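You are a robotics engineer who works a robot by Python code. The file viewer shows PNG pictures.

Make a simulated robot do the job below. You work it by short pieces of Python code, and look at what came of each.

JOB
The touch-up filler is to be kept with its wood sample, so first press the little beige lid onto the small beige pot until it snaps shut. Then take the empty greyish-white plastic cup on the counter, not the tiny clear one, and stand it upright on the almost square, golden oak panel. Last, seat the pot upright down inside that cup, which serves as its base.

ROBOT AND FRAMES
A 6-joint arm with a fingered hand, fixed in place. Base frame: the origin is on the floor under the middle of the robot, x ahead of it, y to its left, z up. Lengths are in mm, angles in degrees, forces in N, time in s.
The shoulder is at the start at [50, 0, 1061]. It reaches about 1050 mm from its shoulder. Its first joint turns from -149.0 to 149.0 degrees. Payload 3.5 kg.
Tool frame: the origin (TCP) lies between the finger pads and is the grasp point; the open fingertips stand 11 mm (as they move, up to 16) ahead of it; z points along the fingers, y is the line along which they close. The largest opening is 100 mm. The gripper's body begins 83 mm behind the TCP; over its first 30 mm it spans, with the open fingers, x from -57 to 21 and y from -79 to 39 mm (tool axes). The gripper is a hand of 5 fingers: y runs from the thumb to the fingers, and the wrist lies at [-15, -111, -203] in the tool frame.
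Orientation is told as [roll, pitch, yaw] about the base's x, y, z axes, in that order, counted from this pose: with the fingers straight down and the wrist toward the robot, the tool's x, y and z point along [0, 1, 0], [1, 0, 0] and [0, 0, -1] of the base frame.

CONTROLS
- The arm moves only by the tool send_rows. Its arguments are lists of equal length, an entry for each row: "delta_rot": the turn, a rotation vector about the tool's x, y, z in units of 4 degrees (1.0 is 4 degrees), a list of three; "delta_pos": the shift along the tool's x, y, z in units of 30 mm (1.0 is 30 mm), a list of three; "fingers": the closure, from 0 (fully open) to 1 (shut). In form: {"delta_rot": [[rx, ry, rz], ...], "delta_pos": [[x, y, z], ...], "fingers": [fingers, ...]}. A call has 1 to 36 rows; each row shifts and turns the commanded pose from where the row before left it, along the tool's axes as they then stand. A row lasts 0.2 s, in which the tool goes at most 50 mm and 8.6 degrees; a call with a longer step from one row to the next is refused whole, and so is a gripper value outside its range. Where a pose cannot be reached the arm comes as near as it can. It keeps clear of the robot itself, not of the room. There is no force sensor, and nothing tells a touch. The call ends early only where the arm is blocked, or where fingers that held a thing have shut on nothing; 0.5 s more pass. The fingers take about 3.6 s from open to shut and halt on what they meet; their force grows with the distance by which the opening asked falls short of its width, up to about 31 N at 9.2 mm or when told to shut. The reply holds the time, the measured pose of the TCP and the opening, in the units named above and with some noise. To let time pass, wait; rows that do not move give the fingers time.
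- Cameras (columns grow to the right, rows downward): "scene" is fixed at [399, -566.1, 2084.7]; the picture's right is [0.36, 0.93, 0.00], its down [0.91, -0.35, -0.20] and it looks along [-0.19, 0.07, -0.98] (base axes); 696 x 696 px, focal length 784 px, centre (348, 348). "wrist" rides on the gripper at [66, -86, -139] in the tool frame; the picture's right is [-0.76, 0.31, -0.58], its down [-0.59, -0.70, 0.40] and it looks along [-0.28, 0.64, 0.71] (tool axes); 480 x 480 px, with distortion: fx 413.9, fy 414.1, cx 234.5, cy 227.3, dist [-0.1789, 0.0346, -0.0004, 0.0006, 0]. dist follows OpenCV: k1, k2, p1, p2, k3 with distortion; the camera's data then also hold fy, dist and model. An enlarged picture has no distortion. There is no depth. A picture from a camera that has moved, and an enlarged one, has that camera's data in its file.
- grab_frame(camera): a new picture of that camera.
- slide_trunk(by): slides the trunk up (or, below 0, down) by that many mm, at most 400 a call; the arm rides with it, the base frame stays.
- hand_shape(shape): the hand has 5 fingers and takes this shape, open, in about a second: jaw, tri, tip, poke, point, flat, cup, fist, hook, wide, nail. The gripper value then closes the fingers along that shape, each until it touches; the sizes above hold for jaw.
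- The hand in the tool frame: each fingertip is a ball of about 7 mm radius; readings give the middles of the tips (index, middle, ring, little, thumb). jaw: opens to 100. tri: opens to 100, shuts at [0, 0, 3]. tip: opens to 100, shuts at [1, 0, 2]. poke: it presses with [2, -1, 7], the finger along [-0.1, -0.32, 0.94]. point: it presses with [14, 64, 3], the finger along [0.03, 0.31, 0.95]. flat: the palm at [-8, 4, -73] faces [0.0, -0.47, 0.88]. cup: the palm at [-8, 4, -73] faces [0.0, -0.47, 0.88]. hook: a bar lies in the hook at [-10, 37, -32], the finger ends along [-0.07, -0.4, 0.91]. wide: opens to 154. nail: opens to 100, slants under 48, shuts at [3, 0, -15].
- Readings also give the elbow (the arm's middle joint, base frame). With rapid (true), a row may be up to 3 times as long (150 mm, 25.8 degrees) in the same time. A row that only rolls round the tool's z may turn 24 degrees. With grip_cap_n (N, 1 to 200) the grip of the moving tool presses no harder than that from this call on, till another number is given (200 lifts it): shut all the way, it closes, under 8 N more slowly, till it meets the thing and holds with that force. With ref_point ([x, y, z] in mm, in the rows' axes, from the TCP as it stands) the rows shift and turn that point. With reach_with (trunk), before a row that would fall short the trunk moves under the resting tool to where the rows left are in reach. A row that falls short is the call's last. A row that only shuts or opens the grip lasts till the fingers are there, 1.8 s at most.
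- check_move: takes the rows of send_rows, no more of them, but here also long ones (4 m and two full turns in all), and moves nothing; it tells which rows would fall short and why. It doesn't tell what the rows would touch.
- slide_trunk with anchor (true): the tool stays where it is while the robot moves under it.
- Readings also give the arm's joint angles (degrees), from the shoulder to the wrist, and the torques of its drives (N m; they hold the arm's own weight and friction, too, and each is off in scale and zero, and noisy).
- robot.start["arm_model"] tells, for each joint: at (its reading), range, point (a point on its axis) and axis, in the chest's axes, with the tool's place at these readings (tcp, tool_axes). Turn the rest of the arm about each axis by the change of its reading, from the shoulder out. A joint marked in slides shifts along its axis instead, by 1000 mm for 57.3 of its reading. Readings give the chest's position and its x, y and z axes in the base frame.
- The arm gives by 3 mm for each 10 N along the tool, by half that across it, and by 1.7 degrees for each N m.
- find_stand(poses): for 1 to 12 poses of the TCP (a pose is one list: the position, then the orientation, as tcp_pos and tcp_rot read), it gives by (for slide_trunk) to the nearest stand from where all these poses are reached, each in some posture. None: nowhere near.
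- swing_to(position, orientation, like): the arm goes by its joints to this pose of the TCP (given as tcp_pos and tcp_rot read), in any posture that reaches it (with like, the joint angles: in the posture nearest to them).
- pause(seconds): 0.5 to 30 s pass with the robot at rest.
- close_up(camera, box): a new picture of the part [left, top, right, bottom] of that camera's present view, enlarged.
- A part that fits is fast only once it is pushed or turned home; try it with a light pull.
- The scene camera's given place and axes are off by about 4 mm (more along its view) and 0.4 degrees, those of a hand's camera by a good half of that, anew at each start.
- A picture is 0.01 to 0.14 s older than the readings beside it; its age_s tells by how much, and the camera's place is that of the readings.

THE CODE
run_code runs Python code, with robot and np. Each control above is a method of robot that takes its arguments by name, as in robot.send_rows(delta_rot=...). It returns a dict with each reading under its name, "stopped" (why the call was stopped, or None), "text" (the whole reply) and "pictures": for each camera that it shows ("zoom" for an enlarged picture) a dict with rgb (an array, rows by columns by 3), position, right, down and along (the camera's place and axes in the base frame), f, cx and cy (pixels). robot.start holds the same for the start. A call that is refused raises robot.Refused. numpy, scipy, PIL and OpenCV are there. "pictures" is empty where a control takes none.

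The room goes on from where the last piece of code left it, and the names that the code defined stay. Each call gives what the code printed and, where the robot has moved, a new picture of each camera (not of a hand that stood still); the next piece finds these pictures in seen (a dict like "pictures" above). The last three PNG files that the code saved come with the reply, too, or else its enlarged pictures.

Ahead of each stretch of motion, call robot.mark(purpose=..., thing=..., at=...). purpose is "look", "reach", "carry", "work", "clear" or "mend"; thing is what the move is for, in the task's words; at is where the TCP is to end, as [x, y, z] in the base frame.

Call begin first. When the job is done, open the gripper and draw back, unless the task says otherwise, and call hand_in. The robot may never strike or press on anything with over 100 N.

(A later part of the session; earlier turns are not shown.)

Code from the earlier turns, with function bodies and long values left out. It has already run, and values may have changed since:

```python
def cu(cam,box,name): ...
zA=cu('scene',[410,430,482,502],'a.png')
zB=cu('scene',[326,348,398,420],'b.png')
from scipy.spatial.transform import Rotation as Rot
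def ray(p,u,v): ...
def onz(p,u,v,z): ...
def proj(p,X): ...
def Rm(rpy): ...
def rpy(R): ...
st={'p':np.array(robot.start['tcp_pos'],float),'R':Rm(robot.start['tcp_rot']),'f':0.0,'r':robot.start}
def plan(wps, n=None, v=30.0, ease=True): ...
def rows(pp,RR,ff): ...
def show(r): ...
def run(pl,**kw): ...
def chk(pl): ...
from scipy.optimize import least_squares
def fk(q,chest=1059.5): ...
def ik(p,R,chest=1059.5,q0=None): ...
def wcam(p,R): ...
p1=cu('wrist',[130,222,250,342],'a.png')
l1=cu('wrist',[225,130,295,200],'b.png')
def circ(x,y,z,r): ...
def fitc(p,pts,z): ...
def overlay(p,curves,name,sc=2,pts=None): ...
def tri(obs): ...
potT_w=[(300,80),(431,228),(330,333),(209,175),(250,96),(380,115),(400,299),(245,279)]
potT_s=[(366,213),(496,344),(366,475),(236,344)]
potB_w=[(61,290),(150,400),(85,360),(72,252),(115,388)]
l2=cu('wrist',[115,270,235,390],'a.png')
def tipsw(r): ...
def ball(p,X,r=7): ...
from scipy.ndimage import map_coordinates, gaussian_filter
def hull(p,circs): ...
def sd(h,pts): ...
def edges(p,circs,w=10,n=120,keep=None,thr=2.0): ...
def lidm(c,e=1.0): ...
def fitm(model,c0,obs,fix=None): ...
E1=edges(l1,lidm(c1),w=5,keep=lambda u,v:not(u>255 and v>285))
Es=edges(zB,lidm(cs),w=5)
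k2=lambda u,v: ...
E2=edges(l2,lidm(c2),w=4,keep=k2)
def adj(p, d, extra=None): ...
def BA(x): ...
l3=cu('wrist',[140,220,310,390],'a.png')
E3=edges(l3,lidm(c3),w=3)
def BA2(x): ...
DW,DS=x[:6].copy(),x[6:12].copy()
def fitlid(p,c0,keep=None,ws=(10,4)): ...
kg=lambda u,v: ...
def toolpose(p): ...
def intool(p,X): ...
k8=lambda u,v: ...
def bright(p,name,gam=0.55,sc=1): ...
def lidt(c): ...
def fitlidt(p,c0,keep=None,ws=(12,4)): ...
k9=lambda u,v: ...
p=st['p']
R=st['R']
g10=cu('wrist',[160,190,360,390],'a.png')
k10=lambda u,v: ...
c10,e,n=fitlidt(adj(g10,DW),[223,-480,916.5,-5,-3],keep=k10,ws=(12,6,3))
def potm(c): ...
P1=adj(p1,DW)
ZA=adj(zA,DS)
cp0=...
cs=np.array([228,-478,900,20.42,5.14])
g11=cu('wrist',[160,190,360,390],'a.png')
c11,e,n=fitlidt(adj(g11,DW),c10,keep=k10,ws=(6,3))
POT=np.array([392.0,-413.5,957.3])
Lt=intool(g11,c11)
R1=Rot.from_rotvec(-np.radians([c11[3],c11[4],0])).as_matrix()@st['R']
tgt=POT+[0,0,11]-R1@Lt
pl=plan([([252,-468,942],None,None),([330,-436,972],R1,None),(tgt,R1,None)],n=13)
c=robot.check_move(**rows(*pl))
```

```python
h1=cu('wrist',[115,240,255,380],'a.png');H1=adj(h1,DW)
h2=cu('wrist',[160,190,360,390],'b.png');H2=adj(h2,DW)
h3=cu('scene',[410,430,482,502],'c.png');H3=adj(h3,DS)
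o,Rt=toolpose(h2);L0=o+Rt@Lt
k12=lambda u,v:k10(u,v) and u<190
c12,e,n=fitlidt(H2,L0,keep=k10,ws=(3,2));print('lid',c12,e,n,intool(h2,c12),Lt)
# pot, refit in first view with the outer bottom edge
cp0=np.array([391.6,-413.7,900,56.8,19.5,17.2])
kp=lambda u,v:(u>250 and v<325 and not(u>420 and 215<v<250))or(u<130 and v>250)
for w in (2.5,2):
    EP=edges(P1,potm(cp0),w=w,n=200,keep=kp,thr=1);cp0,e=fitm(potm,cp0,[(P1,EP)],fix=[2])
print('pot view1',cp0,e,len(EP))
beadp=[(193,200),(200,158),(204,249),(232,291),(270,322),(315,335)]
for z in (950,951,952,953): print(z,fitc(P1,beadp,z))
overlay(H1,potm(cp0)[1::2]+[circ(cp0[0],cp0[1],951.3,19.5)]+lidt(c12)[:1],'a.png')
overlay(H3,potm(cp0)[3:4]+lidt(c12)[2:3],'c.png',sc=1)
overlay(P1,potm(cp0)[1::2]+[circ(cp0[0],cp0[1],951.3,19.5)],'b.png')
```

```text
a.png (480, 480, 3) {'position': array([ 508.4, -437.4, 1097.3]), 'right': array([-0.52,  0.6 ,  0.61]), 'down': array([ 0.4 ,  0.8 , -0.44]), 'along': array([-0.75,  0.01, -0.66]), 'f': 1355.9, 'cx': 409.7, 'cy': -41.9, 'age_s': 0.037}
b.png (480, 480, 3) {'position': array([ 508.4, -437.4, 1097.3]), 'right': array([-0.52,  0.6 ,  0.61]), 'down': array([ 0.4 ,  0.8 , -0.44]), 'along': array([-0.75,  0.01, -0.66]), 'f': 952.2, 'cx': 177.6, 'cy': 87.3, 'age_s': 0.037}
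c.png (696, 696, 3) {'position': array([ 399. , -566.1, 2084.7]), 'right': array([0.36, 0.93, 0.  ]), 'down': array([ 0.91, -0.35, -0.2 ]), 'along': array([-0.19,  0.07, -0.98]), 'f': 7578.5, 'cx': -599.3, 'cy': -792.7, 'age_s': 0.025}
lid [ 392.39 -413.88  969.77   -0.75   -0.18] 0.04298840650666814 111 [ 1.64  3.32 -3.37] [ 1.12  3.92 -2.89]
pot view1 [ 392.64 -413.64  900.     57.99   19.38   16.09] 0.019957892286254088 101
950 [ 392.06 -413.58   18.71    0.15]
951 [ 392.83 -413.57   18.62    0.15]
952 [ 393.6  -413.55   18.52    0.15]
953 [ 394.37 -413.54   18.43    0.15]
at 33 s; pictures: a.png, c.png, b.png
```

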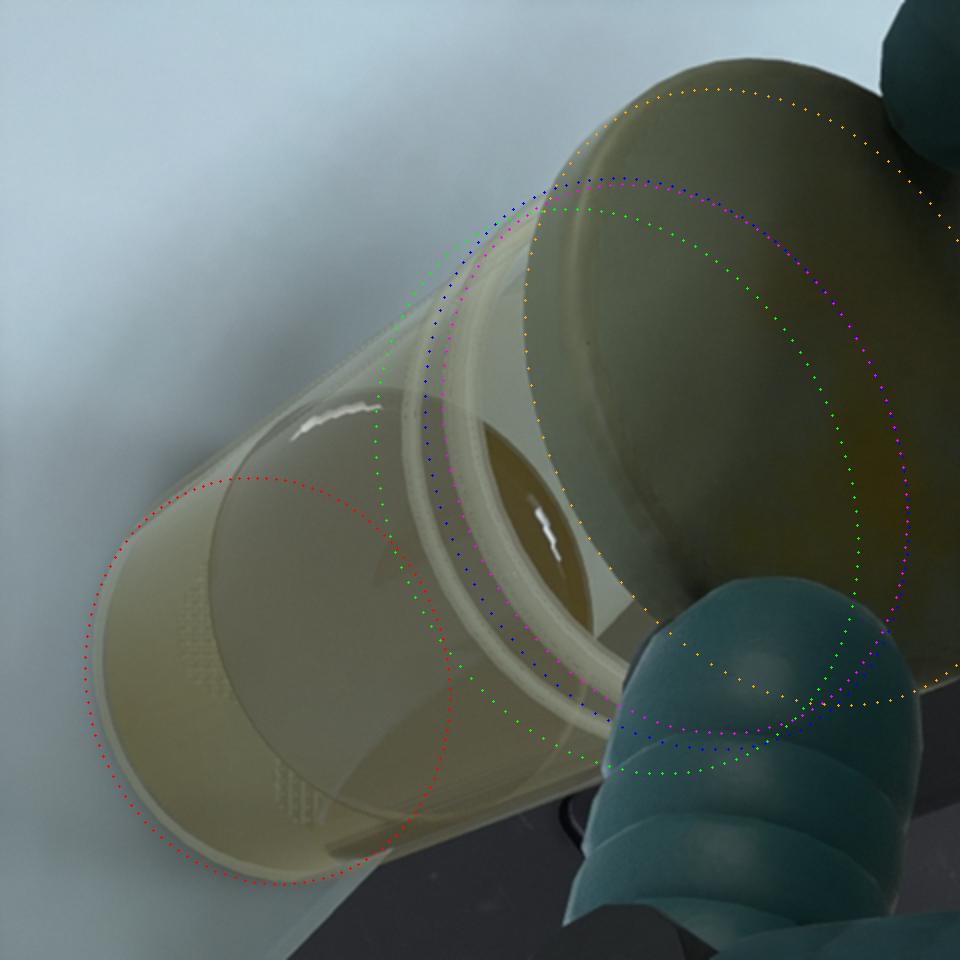

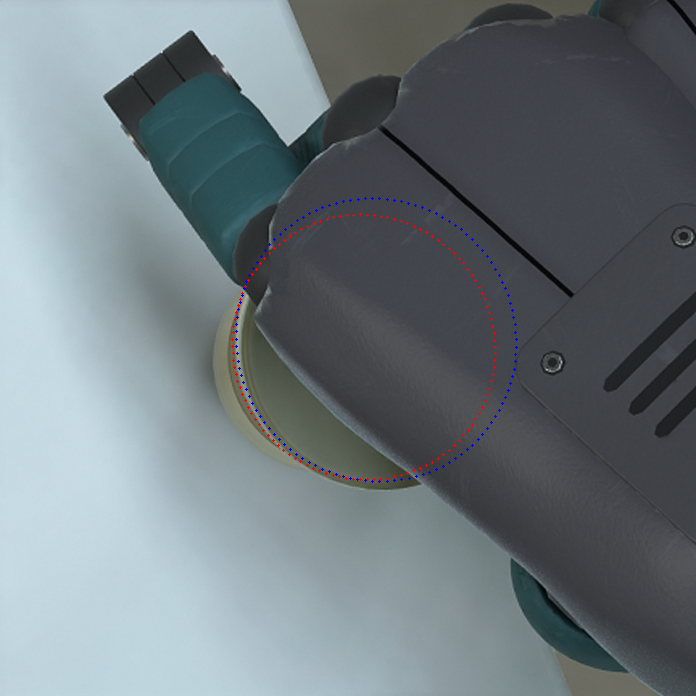

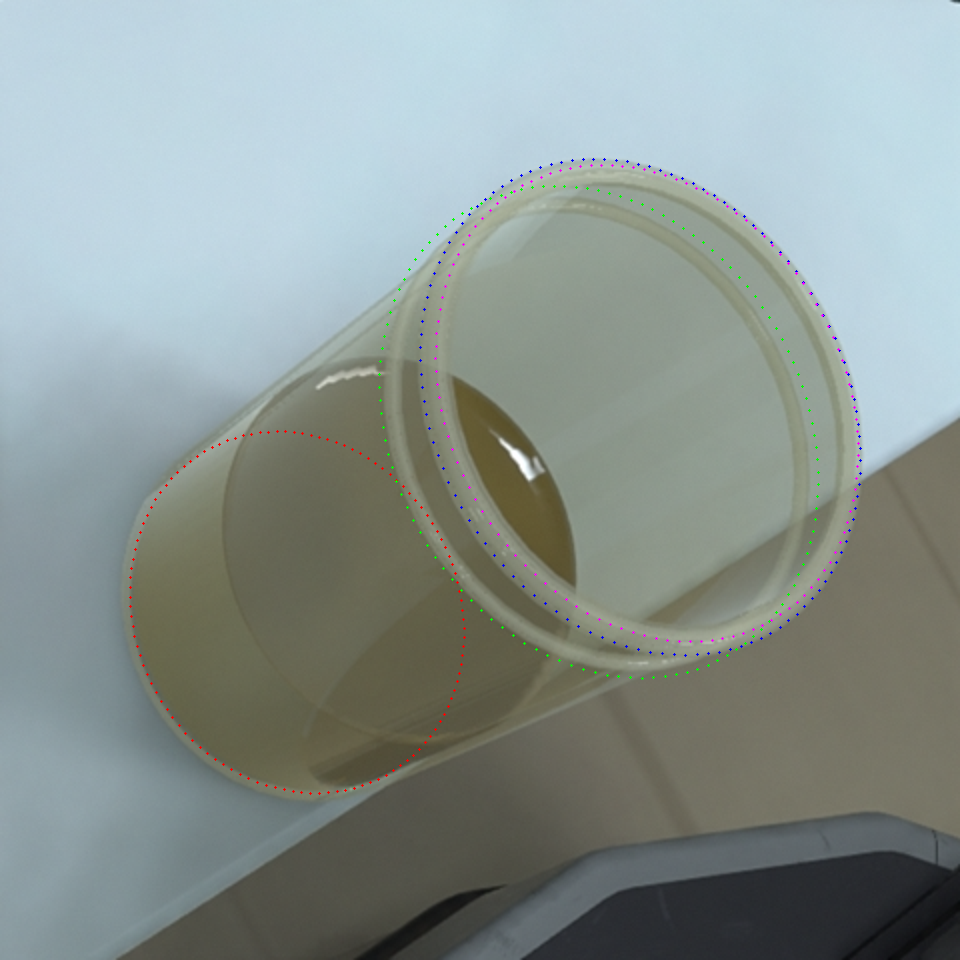

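```python
def cedges(p,c,a0,a1,w=4,sign=0,n=60):
    th=np.radians(np.linspace(a0,a1,n));X=np.c_[c[0]+c[3]*np.cos(th),c[1]+c[3]*np.sin(th),np.full(n,c[2])]
    P=proj(p,X);Tn=np.gradient(P,axis=0);N=np.c_[Tn[:,1],-Tn[:,0]];N/=np.linalg.norm(N,axis=1)[:,None]
    cc=proj(p,np.array(c[:3]))[0];N*=np.sign(((P-cc)*N).sum(1))[:,None]
    im=gaussian_filter(p['rgb'].astype(float),(1,1,0));o=np.arange(-w,w+.01,.25);out=[]
    for a,b in zip(P,N):
        L=a+o[:,None]*b
        v=np.stack([map_coordinates(im[...,k],[L[:,1]-.5,L[:,0]-.5],order=1,mode='nearest') for k in range(3)],1)
        G=np.gradient(gaussian_filter(v,(2,0)),.25,axis=0)
        g=np.linalg.norm(G,axis=1) if np.isscalar(sign) and sign==0 else G@np.array(sign);i=g.argmax()
        if 1<i<len(o)-2 and g[i]>.7: out.append(L[i])
    return np.array(out)
def rres(p,E,c): 
    return np.array([np.linalg.norm(onz(p,u,v,c[2])[:2]-c[:2])-c[3] for u,v in E])
def track(p,pts,z,a0,a1,sign,w=2.5):
    c=fitc(p,pts,z);c=np.array([c[0],c[1],z,c[2]])
    for i in range(2):
        E=cedges(p,c,a0,a1,w,sign);s=least_squares(lambda x:rres(p,E,np.array([x[0],x[1],z,x[2]])),c[[0,1,3]],loss='soft_l1',f_scale=.05);c[[0,1,3]]=s.x
    print(c,len(E),np.median(abs(s.fun)).round(3));return E
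hh=lambda L:[(u/2,v/2) for u,v in L]
A1=track(P1,potB_w,900.3,-70,60,[0,0,1]);A2=track(H1,hh([(92,660),(112,560),(130,785),(200,858),(290,884)]),900.3,-80,50,[0,0,1])
B1=track(P1,beadp,951,-50,55,[-1,-1,0]);B2=track(H1,hh([(402,420),(415,530),(455,620),(520,692),(600,740)]),951,-55,15,[-1,-1,0])
C1=track(P1,hh([(222,520),(262,405),(375,357),(450,374),(545,470),(576,585),(480,738),(300,695)]),918,0,360,[0,0,1]);C2=track(H1,hh([(209,570),(255,435),(370,388),(485,421),(560,510),(594,630),(470,820),(300,770)]),918,0,360,[0,0,1])
D1=track(P1,potT_w[:3]+potT_w[4:7],957,100,265,0)
Ds=track(ZA,potT_s,957,0,360,0)
def f(x):
    cx,cy,rA,zB_,rB,zC,rC,zD,rD=x[:9];d=x[9:12];Hs=dict(H1);Hs['position']=H1['position']-d
    return np.concatenate([rres(p,E,np.array([cx,cy,z,r_])) for p,E,z,r_ in [(P1,A1,900.3,rA),(Hs,A2,900.3,rA),(P1,B1,zB_,rB),(Hs,B2,zB_,rB),(P1,C1,zC,rC),(Hs,C2,zC,rC),(P1,D1,zD,rD)]])
s=least_squares(f,[392,-413.6,17,951,18.6,918,16.5,957,19.3,0,0,0],loss='soft_l1',f_scale=.05);PX=s.x;print(PX,np.median(abs(s.fun)))
print('pot in this view',PX[:2]+PX[9:11],PX[7]+PX[11],'lid',L0,c12)
```

```text
[ 390.26 -413.33  900.3    18.12] 60 0.089
[ 390.67 -413.37  900.3    17.31] 60 0.028
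[ 393.42 -413.5   951.     18.28] 60 0.027
[ 391.37 -413.45  951.     18.52] 60 0.012
[ 391.78 -413.62  918.     16.73] 52 0.035
[ 390.03 -413.23  918.     16.78] 57 0.038
[ 392.16 -413.64  957.     19.33] 60 0.03
[ 392.43 -413.26  957.     19.25] 60 0.062
[ 391.73 -413.61   17.33  949.2    18.69  917.95   16.6   956.46   19.38    0.53   -0.03    3.35] 0.07017058309502389
pot in this view [ 392.26 -413.65] 959.8145528283362 lid [ 391.61 -413.63  969.33] [ 392.39 -413.88  969.77   -0.75   -0.18]
at 33 s; pictures: none, as the robot has not moved
```

```python
Es_=track(H3,[(244,320),(250,395),(290,455),(340,483),(400,488)],971,-110,-10,0)
r=run(plan([(st['p']+[-1.2,0.4,-10],None,None)],n=4))
h1=cu('wrist',[115,240,255,380],'a.png');H1=adj(h1,DW)
h2=cu('wrist',[160,190,360,390],'b.png');H2=adj(h2,DW)
h3=cu('scene',[410,430,482,502],'c.png');H3=adj(h3,DS)
def trk(p,c,a0,a1,sign,ws=(7,3,2),fixr=False):
    c=np.array(c,float)
    for w in ws:
        E=cedges(p,c,a0,a1,w,sign);idx=[0,1] if fixr else [0,1,3]
        def f(x):
            k=c.copy();k[idx]=x;return rres(p,E,k)
        s=least_squares(f,c[idx],loss='soft_l1',f_scale=.05);c[idx]=s.x
    print(c,len(E),np.median(abs(s.fun)).round(3));return c
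cl=trk(H1,[390.8,-413.3,918,16.75],0,360,[0,0,1])
o,Rt=toolpose(h2);print('lid',o+Rt@Lt,fitlidt(H2,o+Rt@Lt,keep=k10,ws=(3,2)))
trk(H3,[392.3,-413.3,962,20.2],-110,-10,0,fixr=True,ws=(4,2))
bright(h1,'a.png',sc=2,gam=.8)
```

```text
[ 393.92 -413.55  971.     20.23] 60 0.012
t 34.6 stopped None tcp [392.3, -411.1, 956.5] [-0.6, -4.1, -158.1] w 32.2 | cmd [ 393.79 -410.64  955.14] [  -0.87   -4.33 -158.09] 1.0
 tips [[2.8, 23.8, -14.5], [-9.5, -13.7, -42.1], [-22.6, -17.1, -50.1], [-32.9, -16.5, -57.0], [2.0, -23.9, -15.2]]
 q [37.6, 89.1, 0.0, 5.5, -36.7, -109.2, 114.1] tau [-1.3, 15.52, -0.54, -0.2, -0.8, -0.31, 0.0] chest [-0.3, -0.8, 1158.8]
a.png (480, 480, 3) {'position': array([ 505.4, -438.4, 1087.3]), 'right': array([-0.52,  0.6 ,  0.61]), 'down': array([ 0.4 ,  0.8 , -0.44]), 'along': array([-0.75,  0.01, -0.66]), 'f': 1355.9, 'cx': 409.7, 'cy': -41.9, 'age_s': 0.04}
b.png (480, 480, 3) {'position': array([ 505.4, -438.4, 1087.3]), 'right': array([-0.52,  0.6 ,  0.61]), 'down': array([ 0.4 ,  0.8 , -0.44]), 'along': array([-0.75,  0.01, -0.66]), 'f': 952.2, 'cx': 177.6, 'cy': 87.3, 'age_s': 0.04}
c.png (696, 696, 3) {'position': array([ 399. , -566.1, 2084.7]), 'right': array([0.36, 0.93, 0.  ]), 'down': array([ 0.91, -0.35, -0.2 ]), 'along': array([-0.19,  0.07, -0.98]), 'f': 7578.5, 'cx': -599.3, 'cy': -792.7, 'age_s': 0.028}
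[ 390.4  -414.17  918.     16.48] 29 0.098
lid [ 388.61 -414.53  959.36] (array([ 389.38, -414.78,  959.76,   -0.88,   -0.28]), 0.04150392803290127, 111)
[ 391.92 -413.12  962.     20.2 ] 60 0.053
at 35 s; pictures: scene, wrist, b.png, c.png, a.png
```

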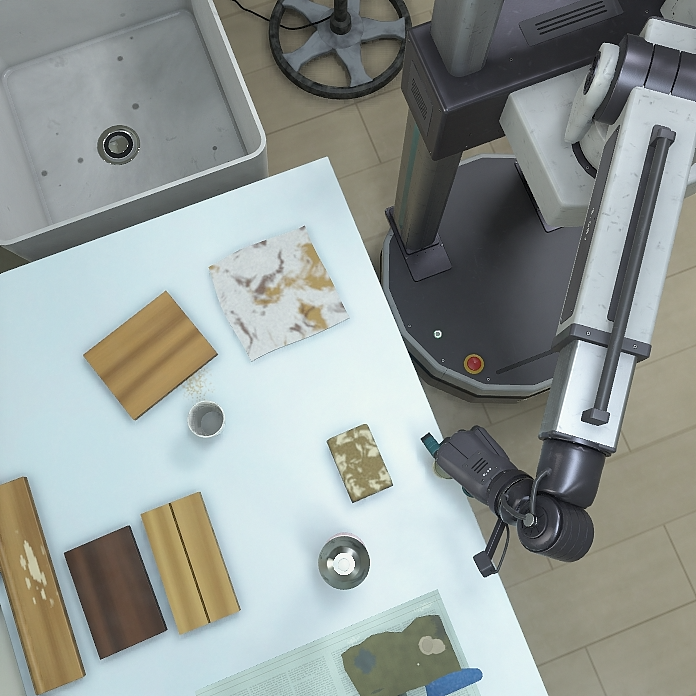

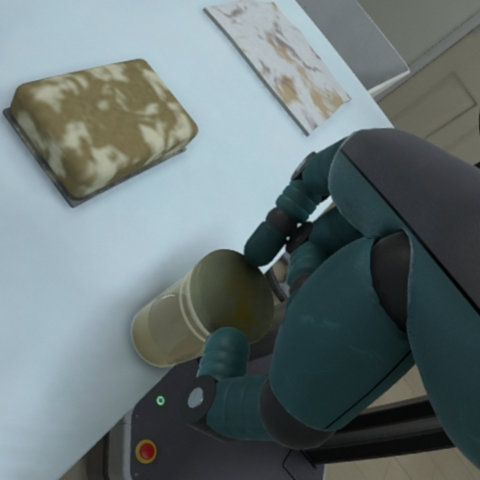

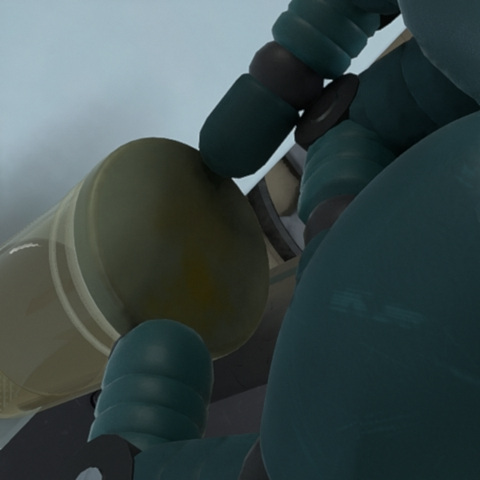

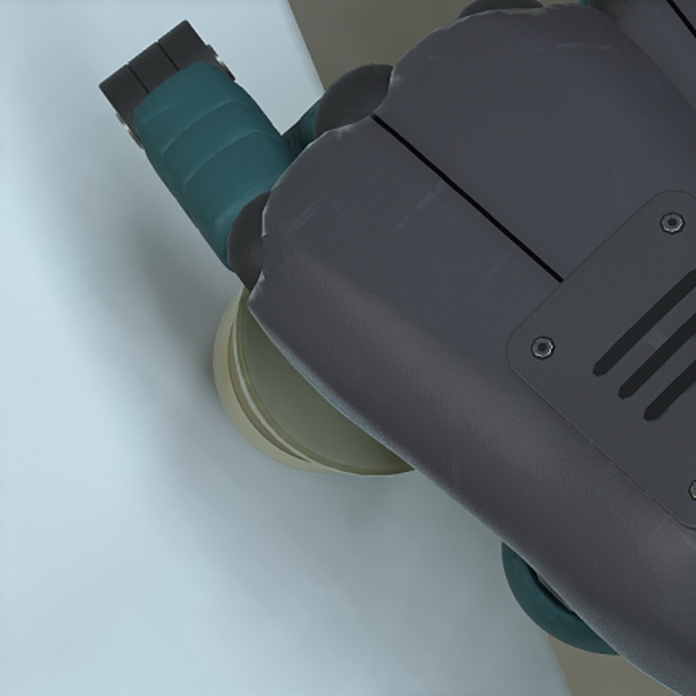

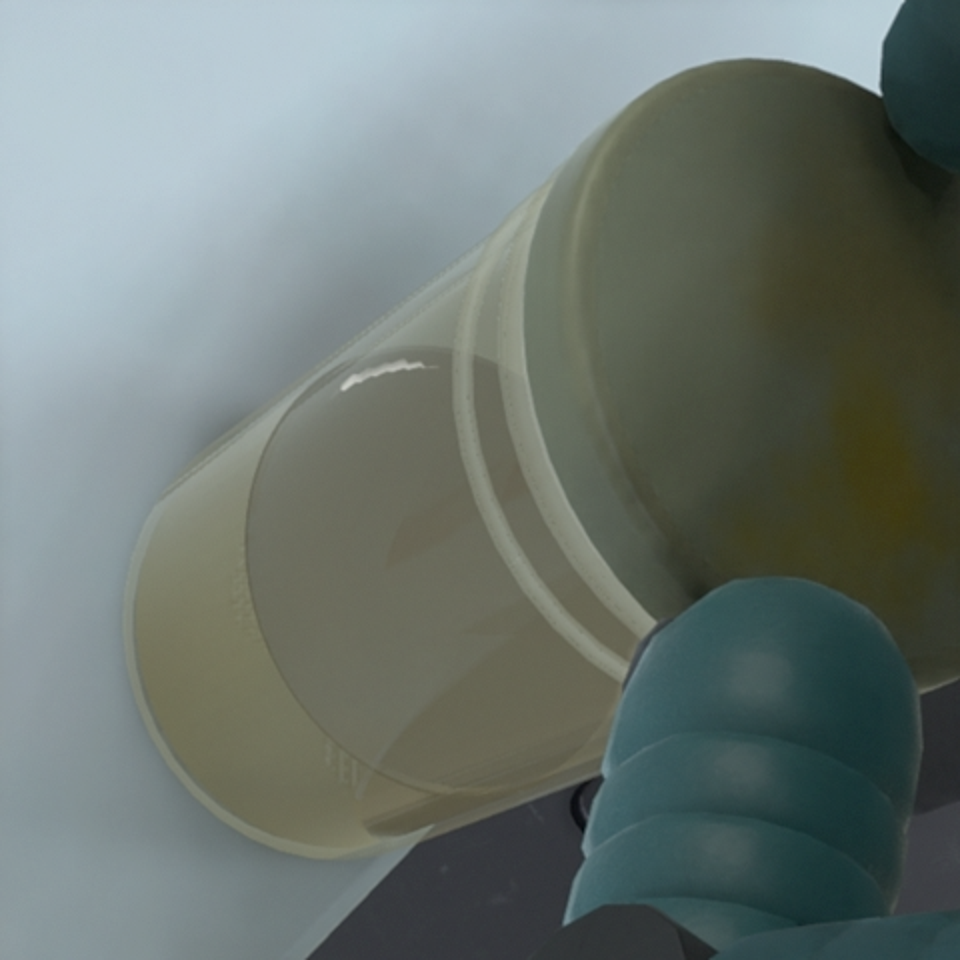

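```python
r=run(plan([(st['p']+[0.5,0.0,-3.6],None,None)],n=3))
def look_pot(zl):
    global h1,h2,h3,H1,H2,H3
    q=lambda cam,box:robot.close_up(camera=cam,box=box)['pictures']['zoom']
    h1=q('wrist',[115,240,255,380]);H1=adj(h1,DW);h2=q('wrist',[160,190,360,390]);H2=adj(h2,DW);h3=q('scene',[410,430,482,502]);H3=adj(h3,DS)
    bright(h1,'a.png',sc=2,gam=.8);bright(h3,'c.png',gam=1)
look_pot(958)
cl=trk(H1,[390.5,-413.6,918,16.75],-150,40,[0,0,1],fixr=True)
o,Rt=toolpose(h2);print('lid',o+Rt@Lt,fitlidt(H2,o+Rt@Lt,keep=k10,ws=(5,3,2)))
trk(H3,[392.3,-413.3,959,20.2],-110,-10,0,fixr=True,ws=(4,2))
```

```text
t 35.4 stopped None tcp [394.0, -411.3, 953.6] [-0.6, -4.2, -158.0] w 32.2 | cmd [ 394.29 -410.64  951.54] [  -0.87   -4.33 -158.09] 1.0
 tips [[2.8, 23.8, -14.5], [-9.5, -13.7, -42.1], [-22.6, -17.1, -50.1], [-32.9, -16.5, -57.0], [2.0, -23.9, -15.2]]
 q [37.5, 88.8, 0.0, 5.5, -36.7, -109.0, 114.4] tau [-1.25, 16.2, -0.5, -0.81, -0.85, -0.28, -0.04] chest [-0.3, -0.8, 1158.8]
[ 389.9  -413.08  918.     16.75] 57 0.029
lid [ 390.56 -412.62  956.07] (array([ 391.38, -412.86,  956.49,   -0.49,   -0.18]), 0.05981630319230887, 111)
[ 392.66 -412.93  959.     20.2 ] 60 0.075
at 35 s; pictures: scene, wrist, a.png, c.png
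```

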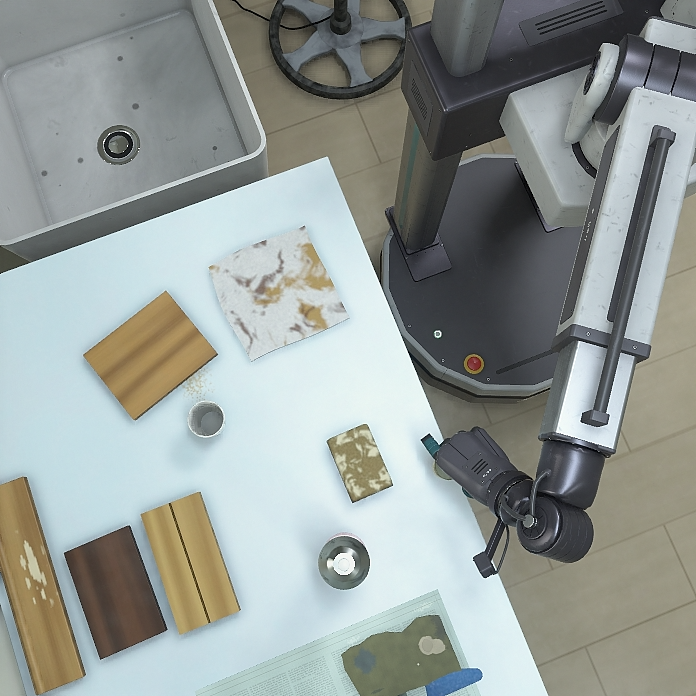

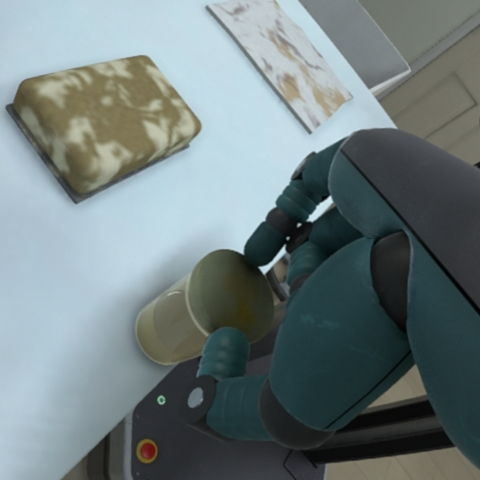

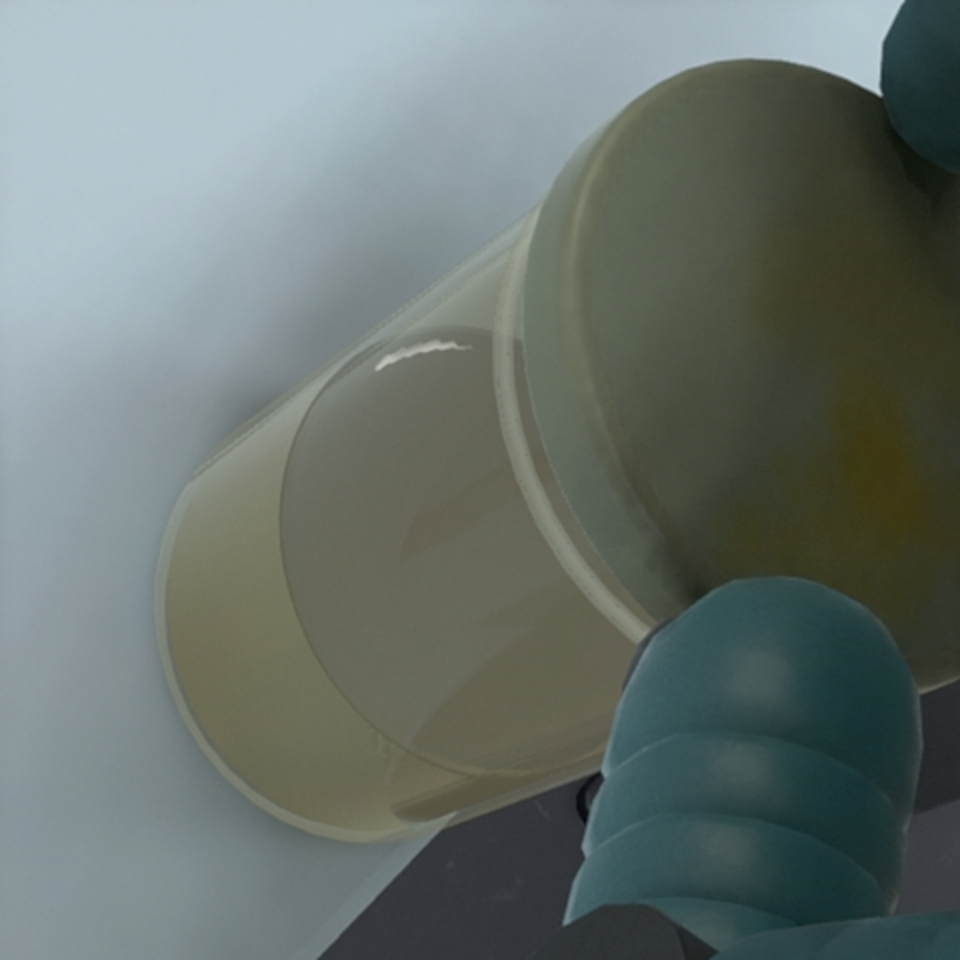

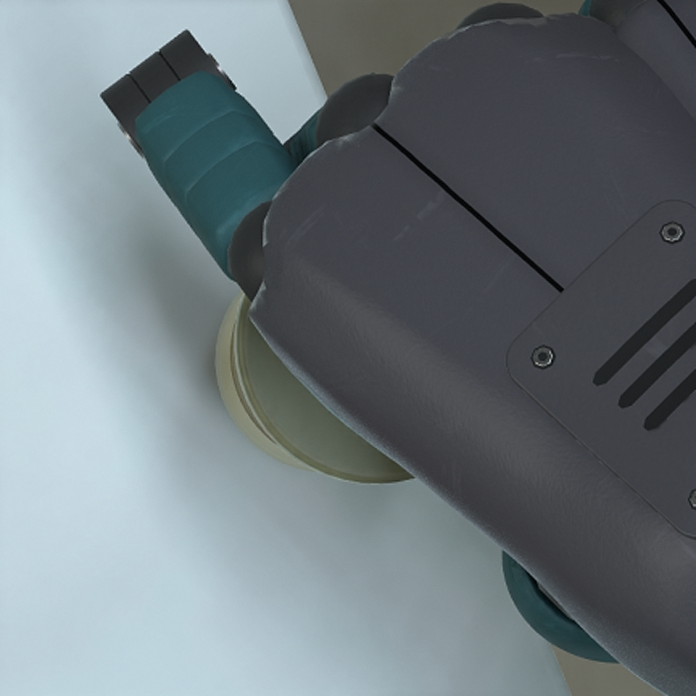

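```python
robot.mark(purpose='work',thing='little beige lid onto the small beige pot',at=[394,-411,950])
r=run(plan([(st['p']+[-0.1,-0.1,-2.5],None,None)],n=2))
look_pot(958)
cl=trk(H1,[390.5,-413.6,918,16.75],-150,40,[0,0,1],fixr=True)
o,Rt=toolpose(h2);print('lid',o+Rt@Lt,fitlidt(H2,o+Rt@Lt,keep=k10,ws=(7,3,2)))
trk(H3,[392.3,-413.3,958,20.2],-110,-10,0,fixr=True,ws=(4,2))
```

```text
t 36.3 stopped None tcp [392.3, -411.4, 951.8] [-0.5, -4.2, -158.1] w 32.8 | cmd [ 394.19 -410.74  949.04] [  -0.87   -4.33 -158.09] 1.0
 tips [[2.8, 23.8, -14.5], [-9.5, -13.7, -42.1], [-22.6, -17.1, -50.1], [-32.9, -16.5, -57.0], [2.0, -23.9, -15.2]]
 q [37.6, 88.6, 0.0, 5.5, -36.7, -108.9, 114.4] tau [-0.58, 13.95, -0.55, -0.48, -0.39, -0.09, -0.09] chest [-0.5, -0.5, 1158.9]
[ 390.36 -413.37  918.     16.75] 57 0.035
lid [ 390.37 -413.26  955.24] (array([ 391.56, -413.44,  956.03,   -1.  ,    3.28]), 0.11326484318521846, 112)
[ 392.07 -412.93  958.     20.2 ] 60 0.018
at 36 s; pictures: scene, wrist, a.png, c.png
```

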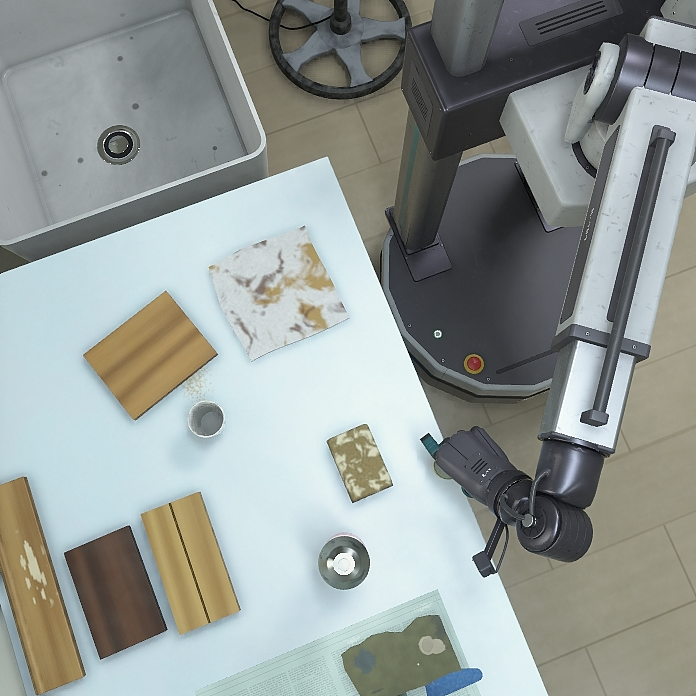

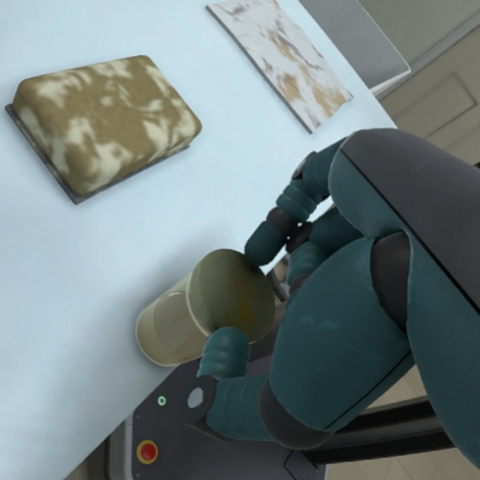

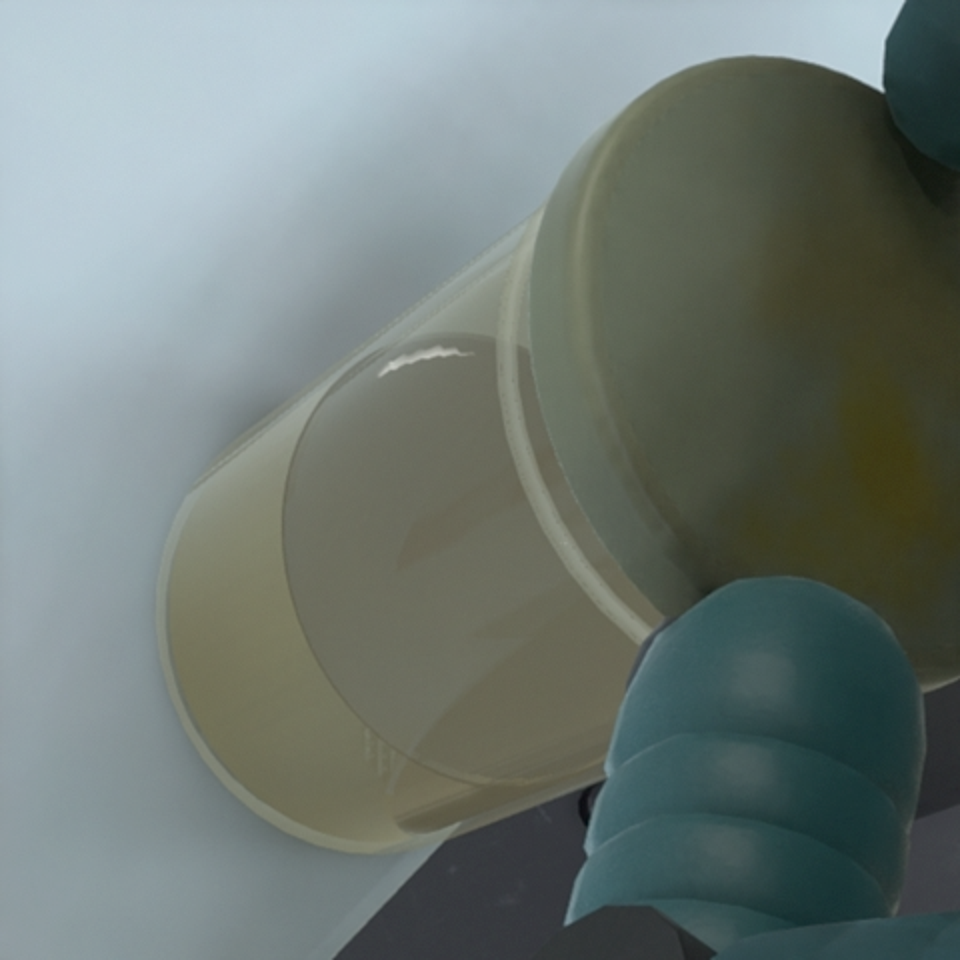

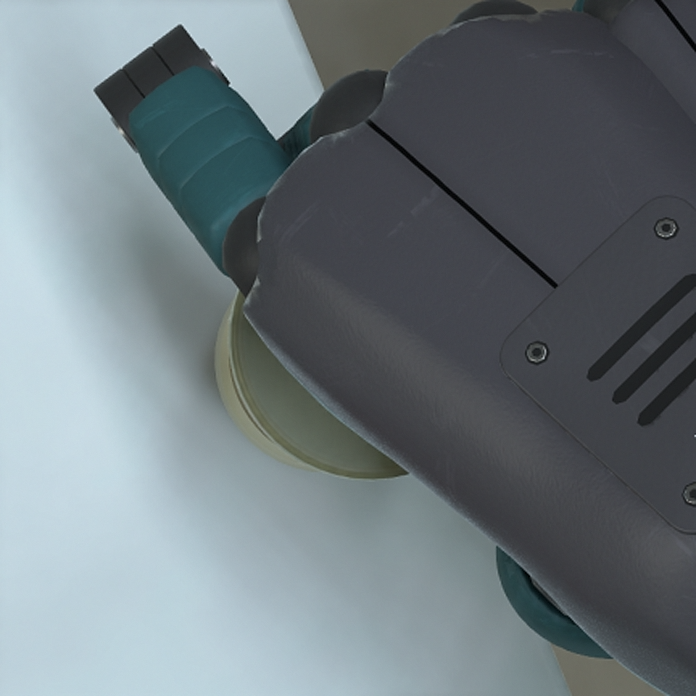

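```python
robot.mark(purpose='clear',thing='little beige lid',at=[392.5,-413,985])
p=st['p']+[-0.3,0,1.5];R=st['R']
a=(np.array([p,p,p,p]),np.array([R]*4),np.array([1.0,0.62,0.52,0.52]))
keep=dict(st);st.update(p=p,f=0.52)
b=plan([(p+[0,0,10],None,None),([392.6,-412.8,985],Rm([-0.25,-0.15,-158.1]),None)],n=6);st.update(keep)
cat=lambda *L:tuple(np.concatenate([x[i] for x in L]) for i in range(3))
r=run(cat(a,b))
h=cu('wrist',[100,250,260,410],'a.png');H=adj(h,DW);bright(h,'a.png',sc=2,gam=.8)
```

```text
t 39.6 stopped None tcp [390.6, -412.3, 986.6] [0.2, -0.1, -158.2] w 47.8 | cmd [ 392.6 -412.8  985. ] [  -0.25   -0.15 -158.1 ] 0.52
 tips [[1.3, 31.4, -13.5], [-9.4, -12.0, -32.8], [-24.6, -16.9, -41.1], [-34.0, -15.4, -49.0], [1.8, -30.7, -11.9]]
 q [39.0, 92.9, 0.0, 5.0, -34.2, -109.4, 112.1] tau [-1.28, 16.04, -0.46, 1.91, -0.86, -0.35, 0.01] chest [-0.3, -0.8, 1158.8]
a.png (480, 480, 3) {'position': array([ 495.4, -440.8, 1123.4]), 'right': array([-0.57,  0.59,  0.58]), 'down': array([ 0.43,  0.81, -0.4 ]), 'along': array([-0.7 ,  0.02, -0.71]), 'f': 1161.0, 'cx': 403.0, 'cy': -63.8, 'age_s': 0.034}
at 40 s; pictures: scene, wrist, a.png
```

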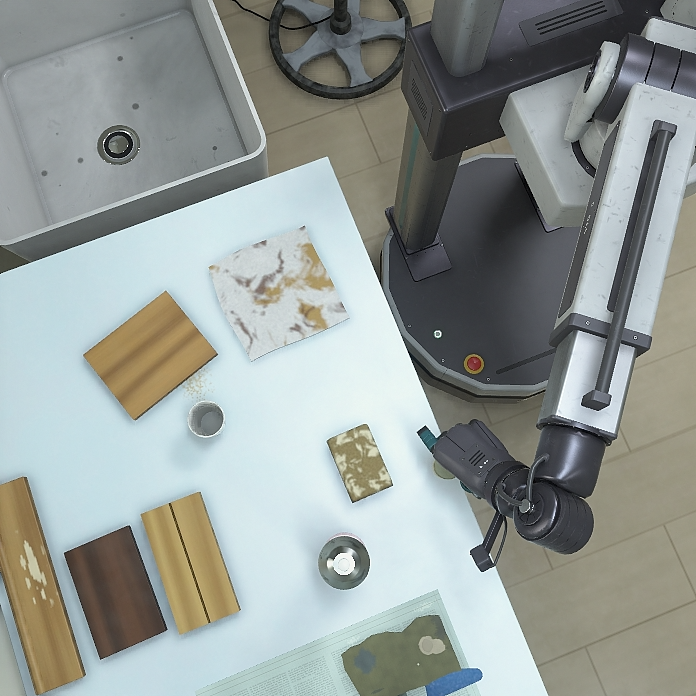

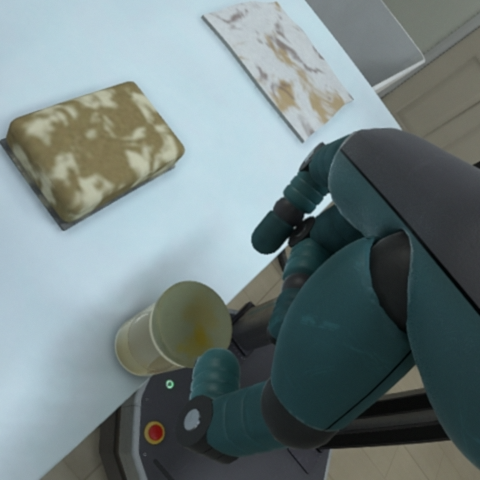

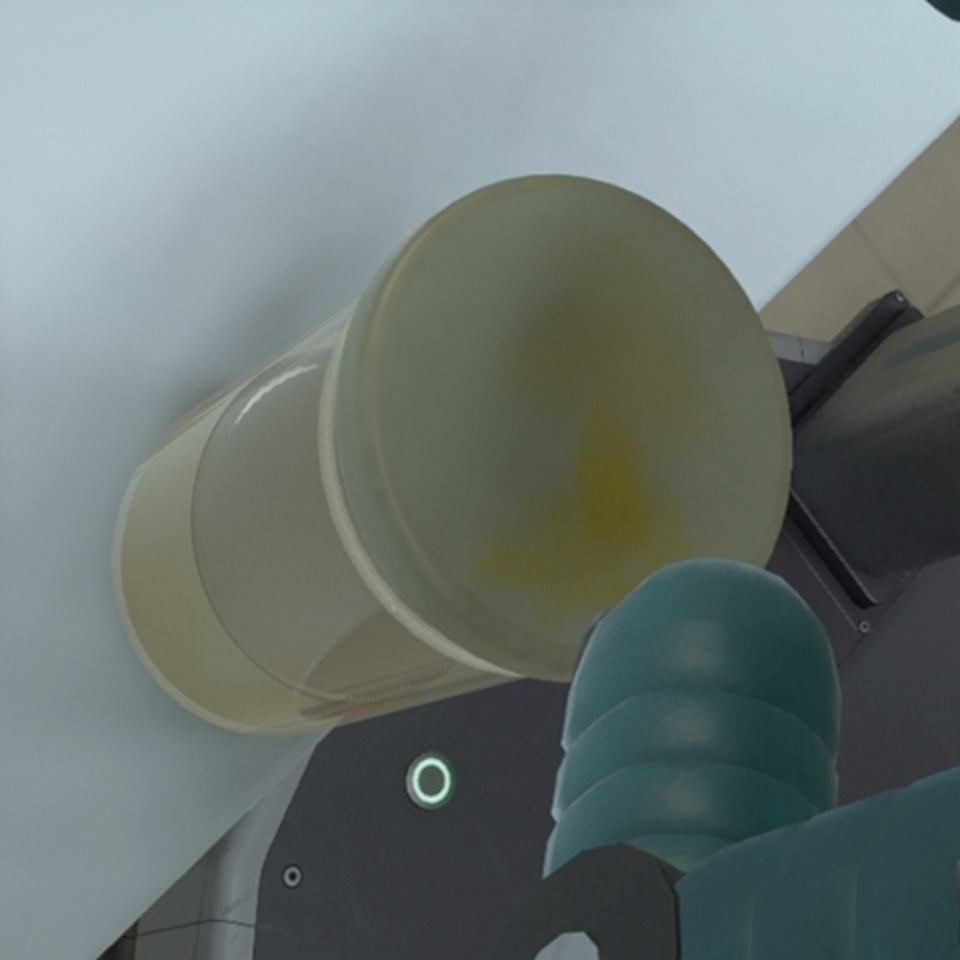

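```python
def lidpot(H,c0,keep,name='a.png'):
    c,e,n=fitlidt(H,c0,keep=keep,ws=(8,4,2.5,2));print('lid',c,e,n)
    cl=trk(H,[c[0],c[1],918,16.75],-110,40,[0,0,1],fixr=True)
    cb=trk(H,[cl[0]+1.2,cl[1]-.2,951,18.5],-45,40,[-1,-1,0],fixr=True,ws=(4,2,2))
    overlay(H,lidt(c)[::5]+[circ(*cl),circ(*cb)],name)
    return c,cl,cb
Hpre=H
pre=lidpot(H,[390.5,-413,956],lambda u,v:not(u>280 and v>270) and not(u>385 and v>170))
h3=cu('scene',[410,430,482,502],'c.png');H3=adj(h3,DS);trk(H3,[392.3,-413.3,958,20.2],-100,-10,0,fixr=True,ws=(6,2))
print(toolpose(h)[0],intool(h,pre[0]))
```

```text
lid [ 389.42 -412.73  952.72   -1.69    2.77] 0.13017930477476622 110
[ 391.01 -412.94  918.     16.75] 55 0.03
[ 392.2 -413.1  951.    18.5] 60 0.002
c.png (696, 696, 3) {'position': array([ 399. , -566.1, 2084.7]), 'right': array([0.36, 0.93, 0.  ]), 'down': array([ 0.91, -0.35, -0.2 ]), 'along': array([-0.19,  0.07, -0.98]), 'f': 7578.5, 'cx': -599.3, 'cy': -792.7, 'age_s': 0.022}
[ 391.77 -413.23  958.     20.2 ] 60 0.099
[ 391.   -412.79  985.03] [-0.77  1.32 32.31]
at 40 s; pictures: a.png, c.png
```

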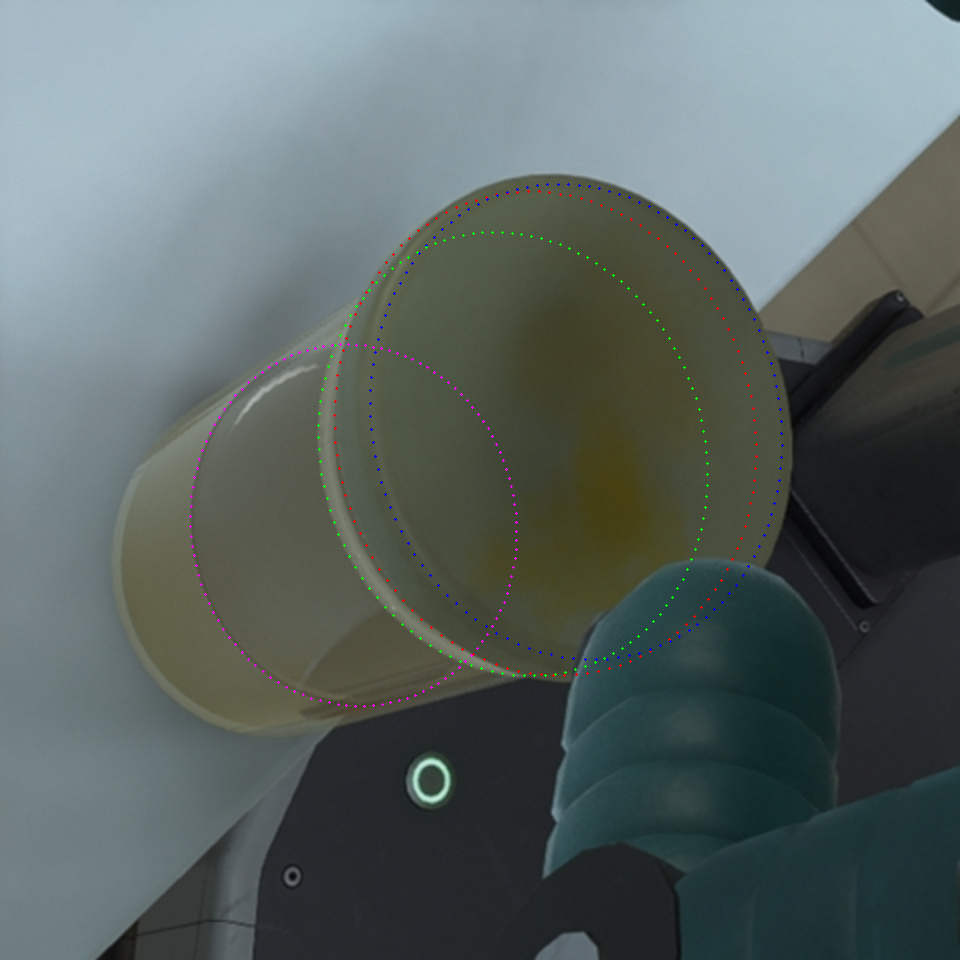

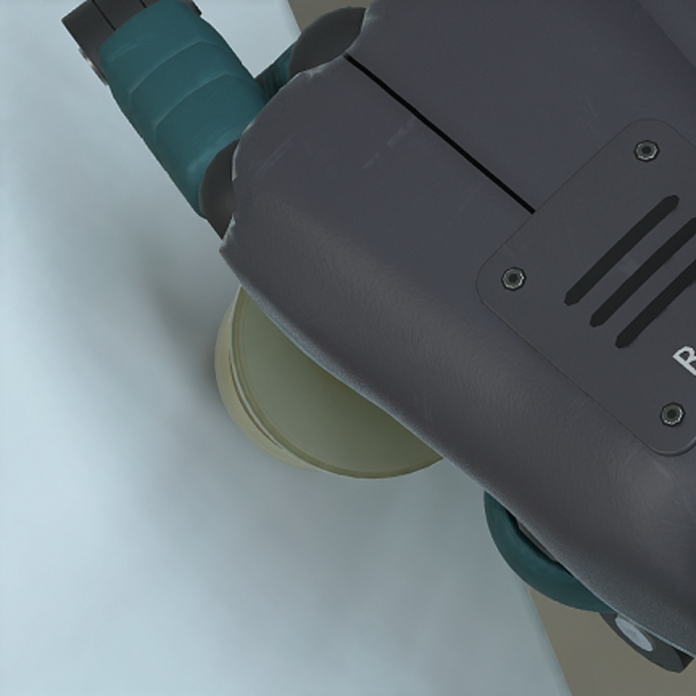

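```python
robot.mark(purpose='work',thing='little beige lid onto the small beige pot',at=[391,-413,968])
r=robot.hand_shape(shape='tri');st['f']=0;show(r)
pl=plan([([392.6,-413.0,974],None,None)],n=12);pl[2][:]=1.0
r=run(pl,grip_cap_n=30)
h=cu('wrist',[110,230,280,400],'a.png');Hb=adj(h,DW);bright(h,'a.png',sc=2,gam=.8)
print(tipsw(r)[[0,1,4]],toolpose(h)[0])
```

```text
t 40.5 stopped None tcp [390.9, -412.0, 986.7] [0.2, -0.2, -158.2] w 95.0 | cmd [ 392.6 -412.8  985. ] [  -0.25   -0.15 -158.1 ] 0
 tips [[8.2, 53.1, 0.8], [-8.6, 51.1, 3.6], [-24.6, -16.9, -41.1], [-34.0, -15.4, -49.0], [0.6, -58.1, 2.8]]
 q [39.0, 92.9, 0.0, 5.0, -34.2, -109.5, 112.2] tau [-0.84, 16.05, -0.83, 1.72, -0.83, -0.29, -0.07] chest [-0.3, -0.8, 1158.8]
t 46.6 stopped None tcp [391.2, -411.9, 975.3] [0.2, -0.2, -158.2] w 0.2 | cmd [ 392.6 -413.   974. ] [  -0.25   -0.15 -158.1 ] 1.0
 tips [[7.9, 5.4, 1.7], [-9.4, 2.5, 4.3], [-22.6, -19.4, -48.7], [-32.4, -17.0, -56.4], [0.6, -4.2, 2.8]]
 q [38.9, 91.8, 0.0, 5.0, -34.0, -108.6, 112.9] tau [-0.56, 16.09, -0.4, 1.24, -0.8, -0.21, -0.06] chest [-0.3, -0.8, 1158.8]
a.png (480, 480, 3) {'position': array([ 496.5, -440.8, 1113.2]), 'right': array([-0.56,  0.59,  0.58]), 'down': array([ 0.43,  0.81, -0.4 ]), 'along': array([-0.7 ,  0.02, -0.71]), 'f': 1109.2, 'cx': 352.5, 'cy': -7.2, 'age_s': 0.033}
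[[ 389.12 -421.25  973.65]
 [ 385.38 -404.12  970.98]
 [ 395.32 -410.91  972.49]] [ 391.84 -412.46  975.1 ]
at 47 s; pictures: scene, wrist, a.png
```

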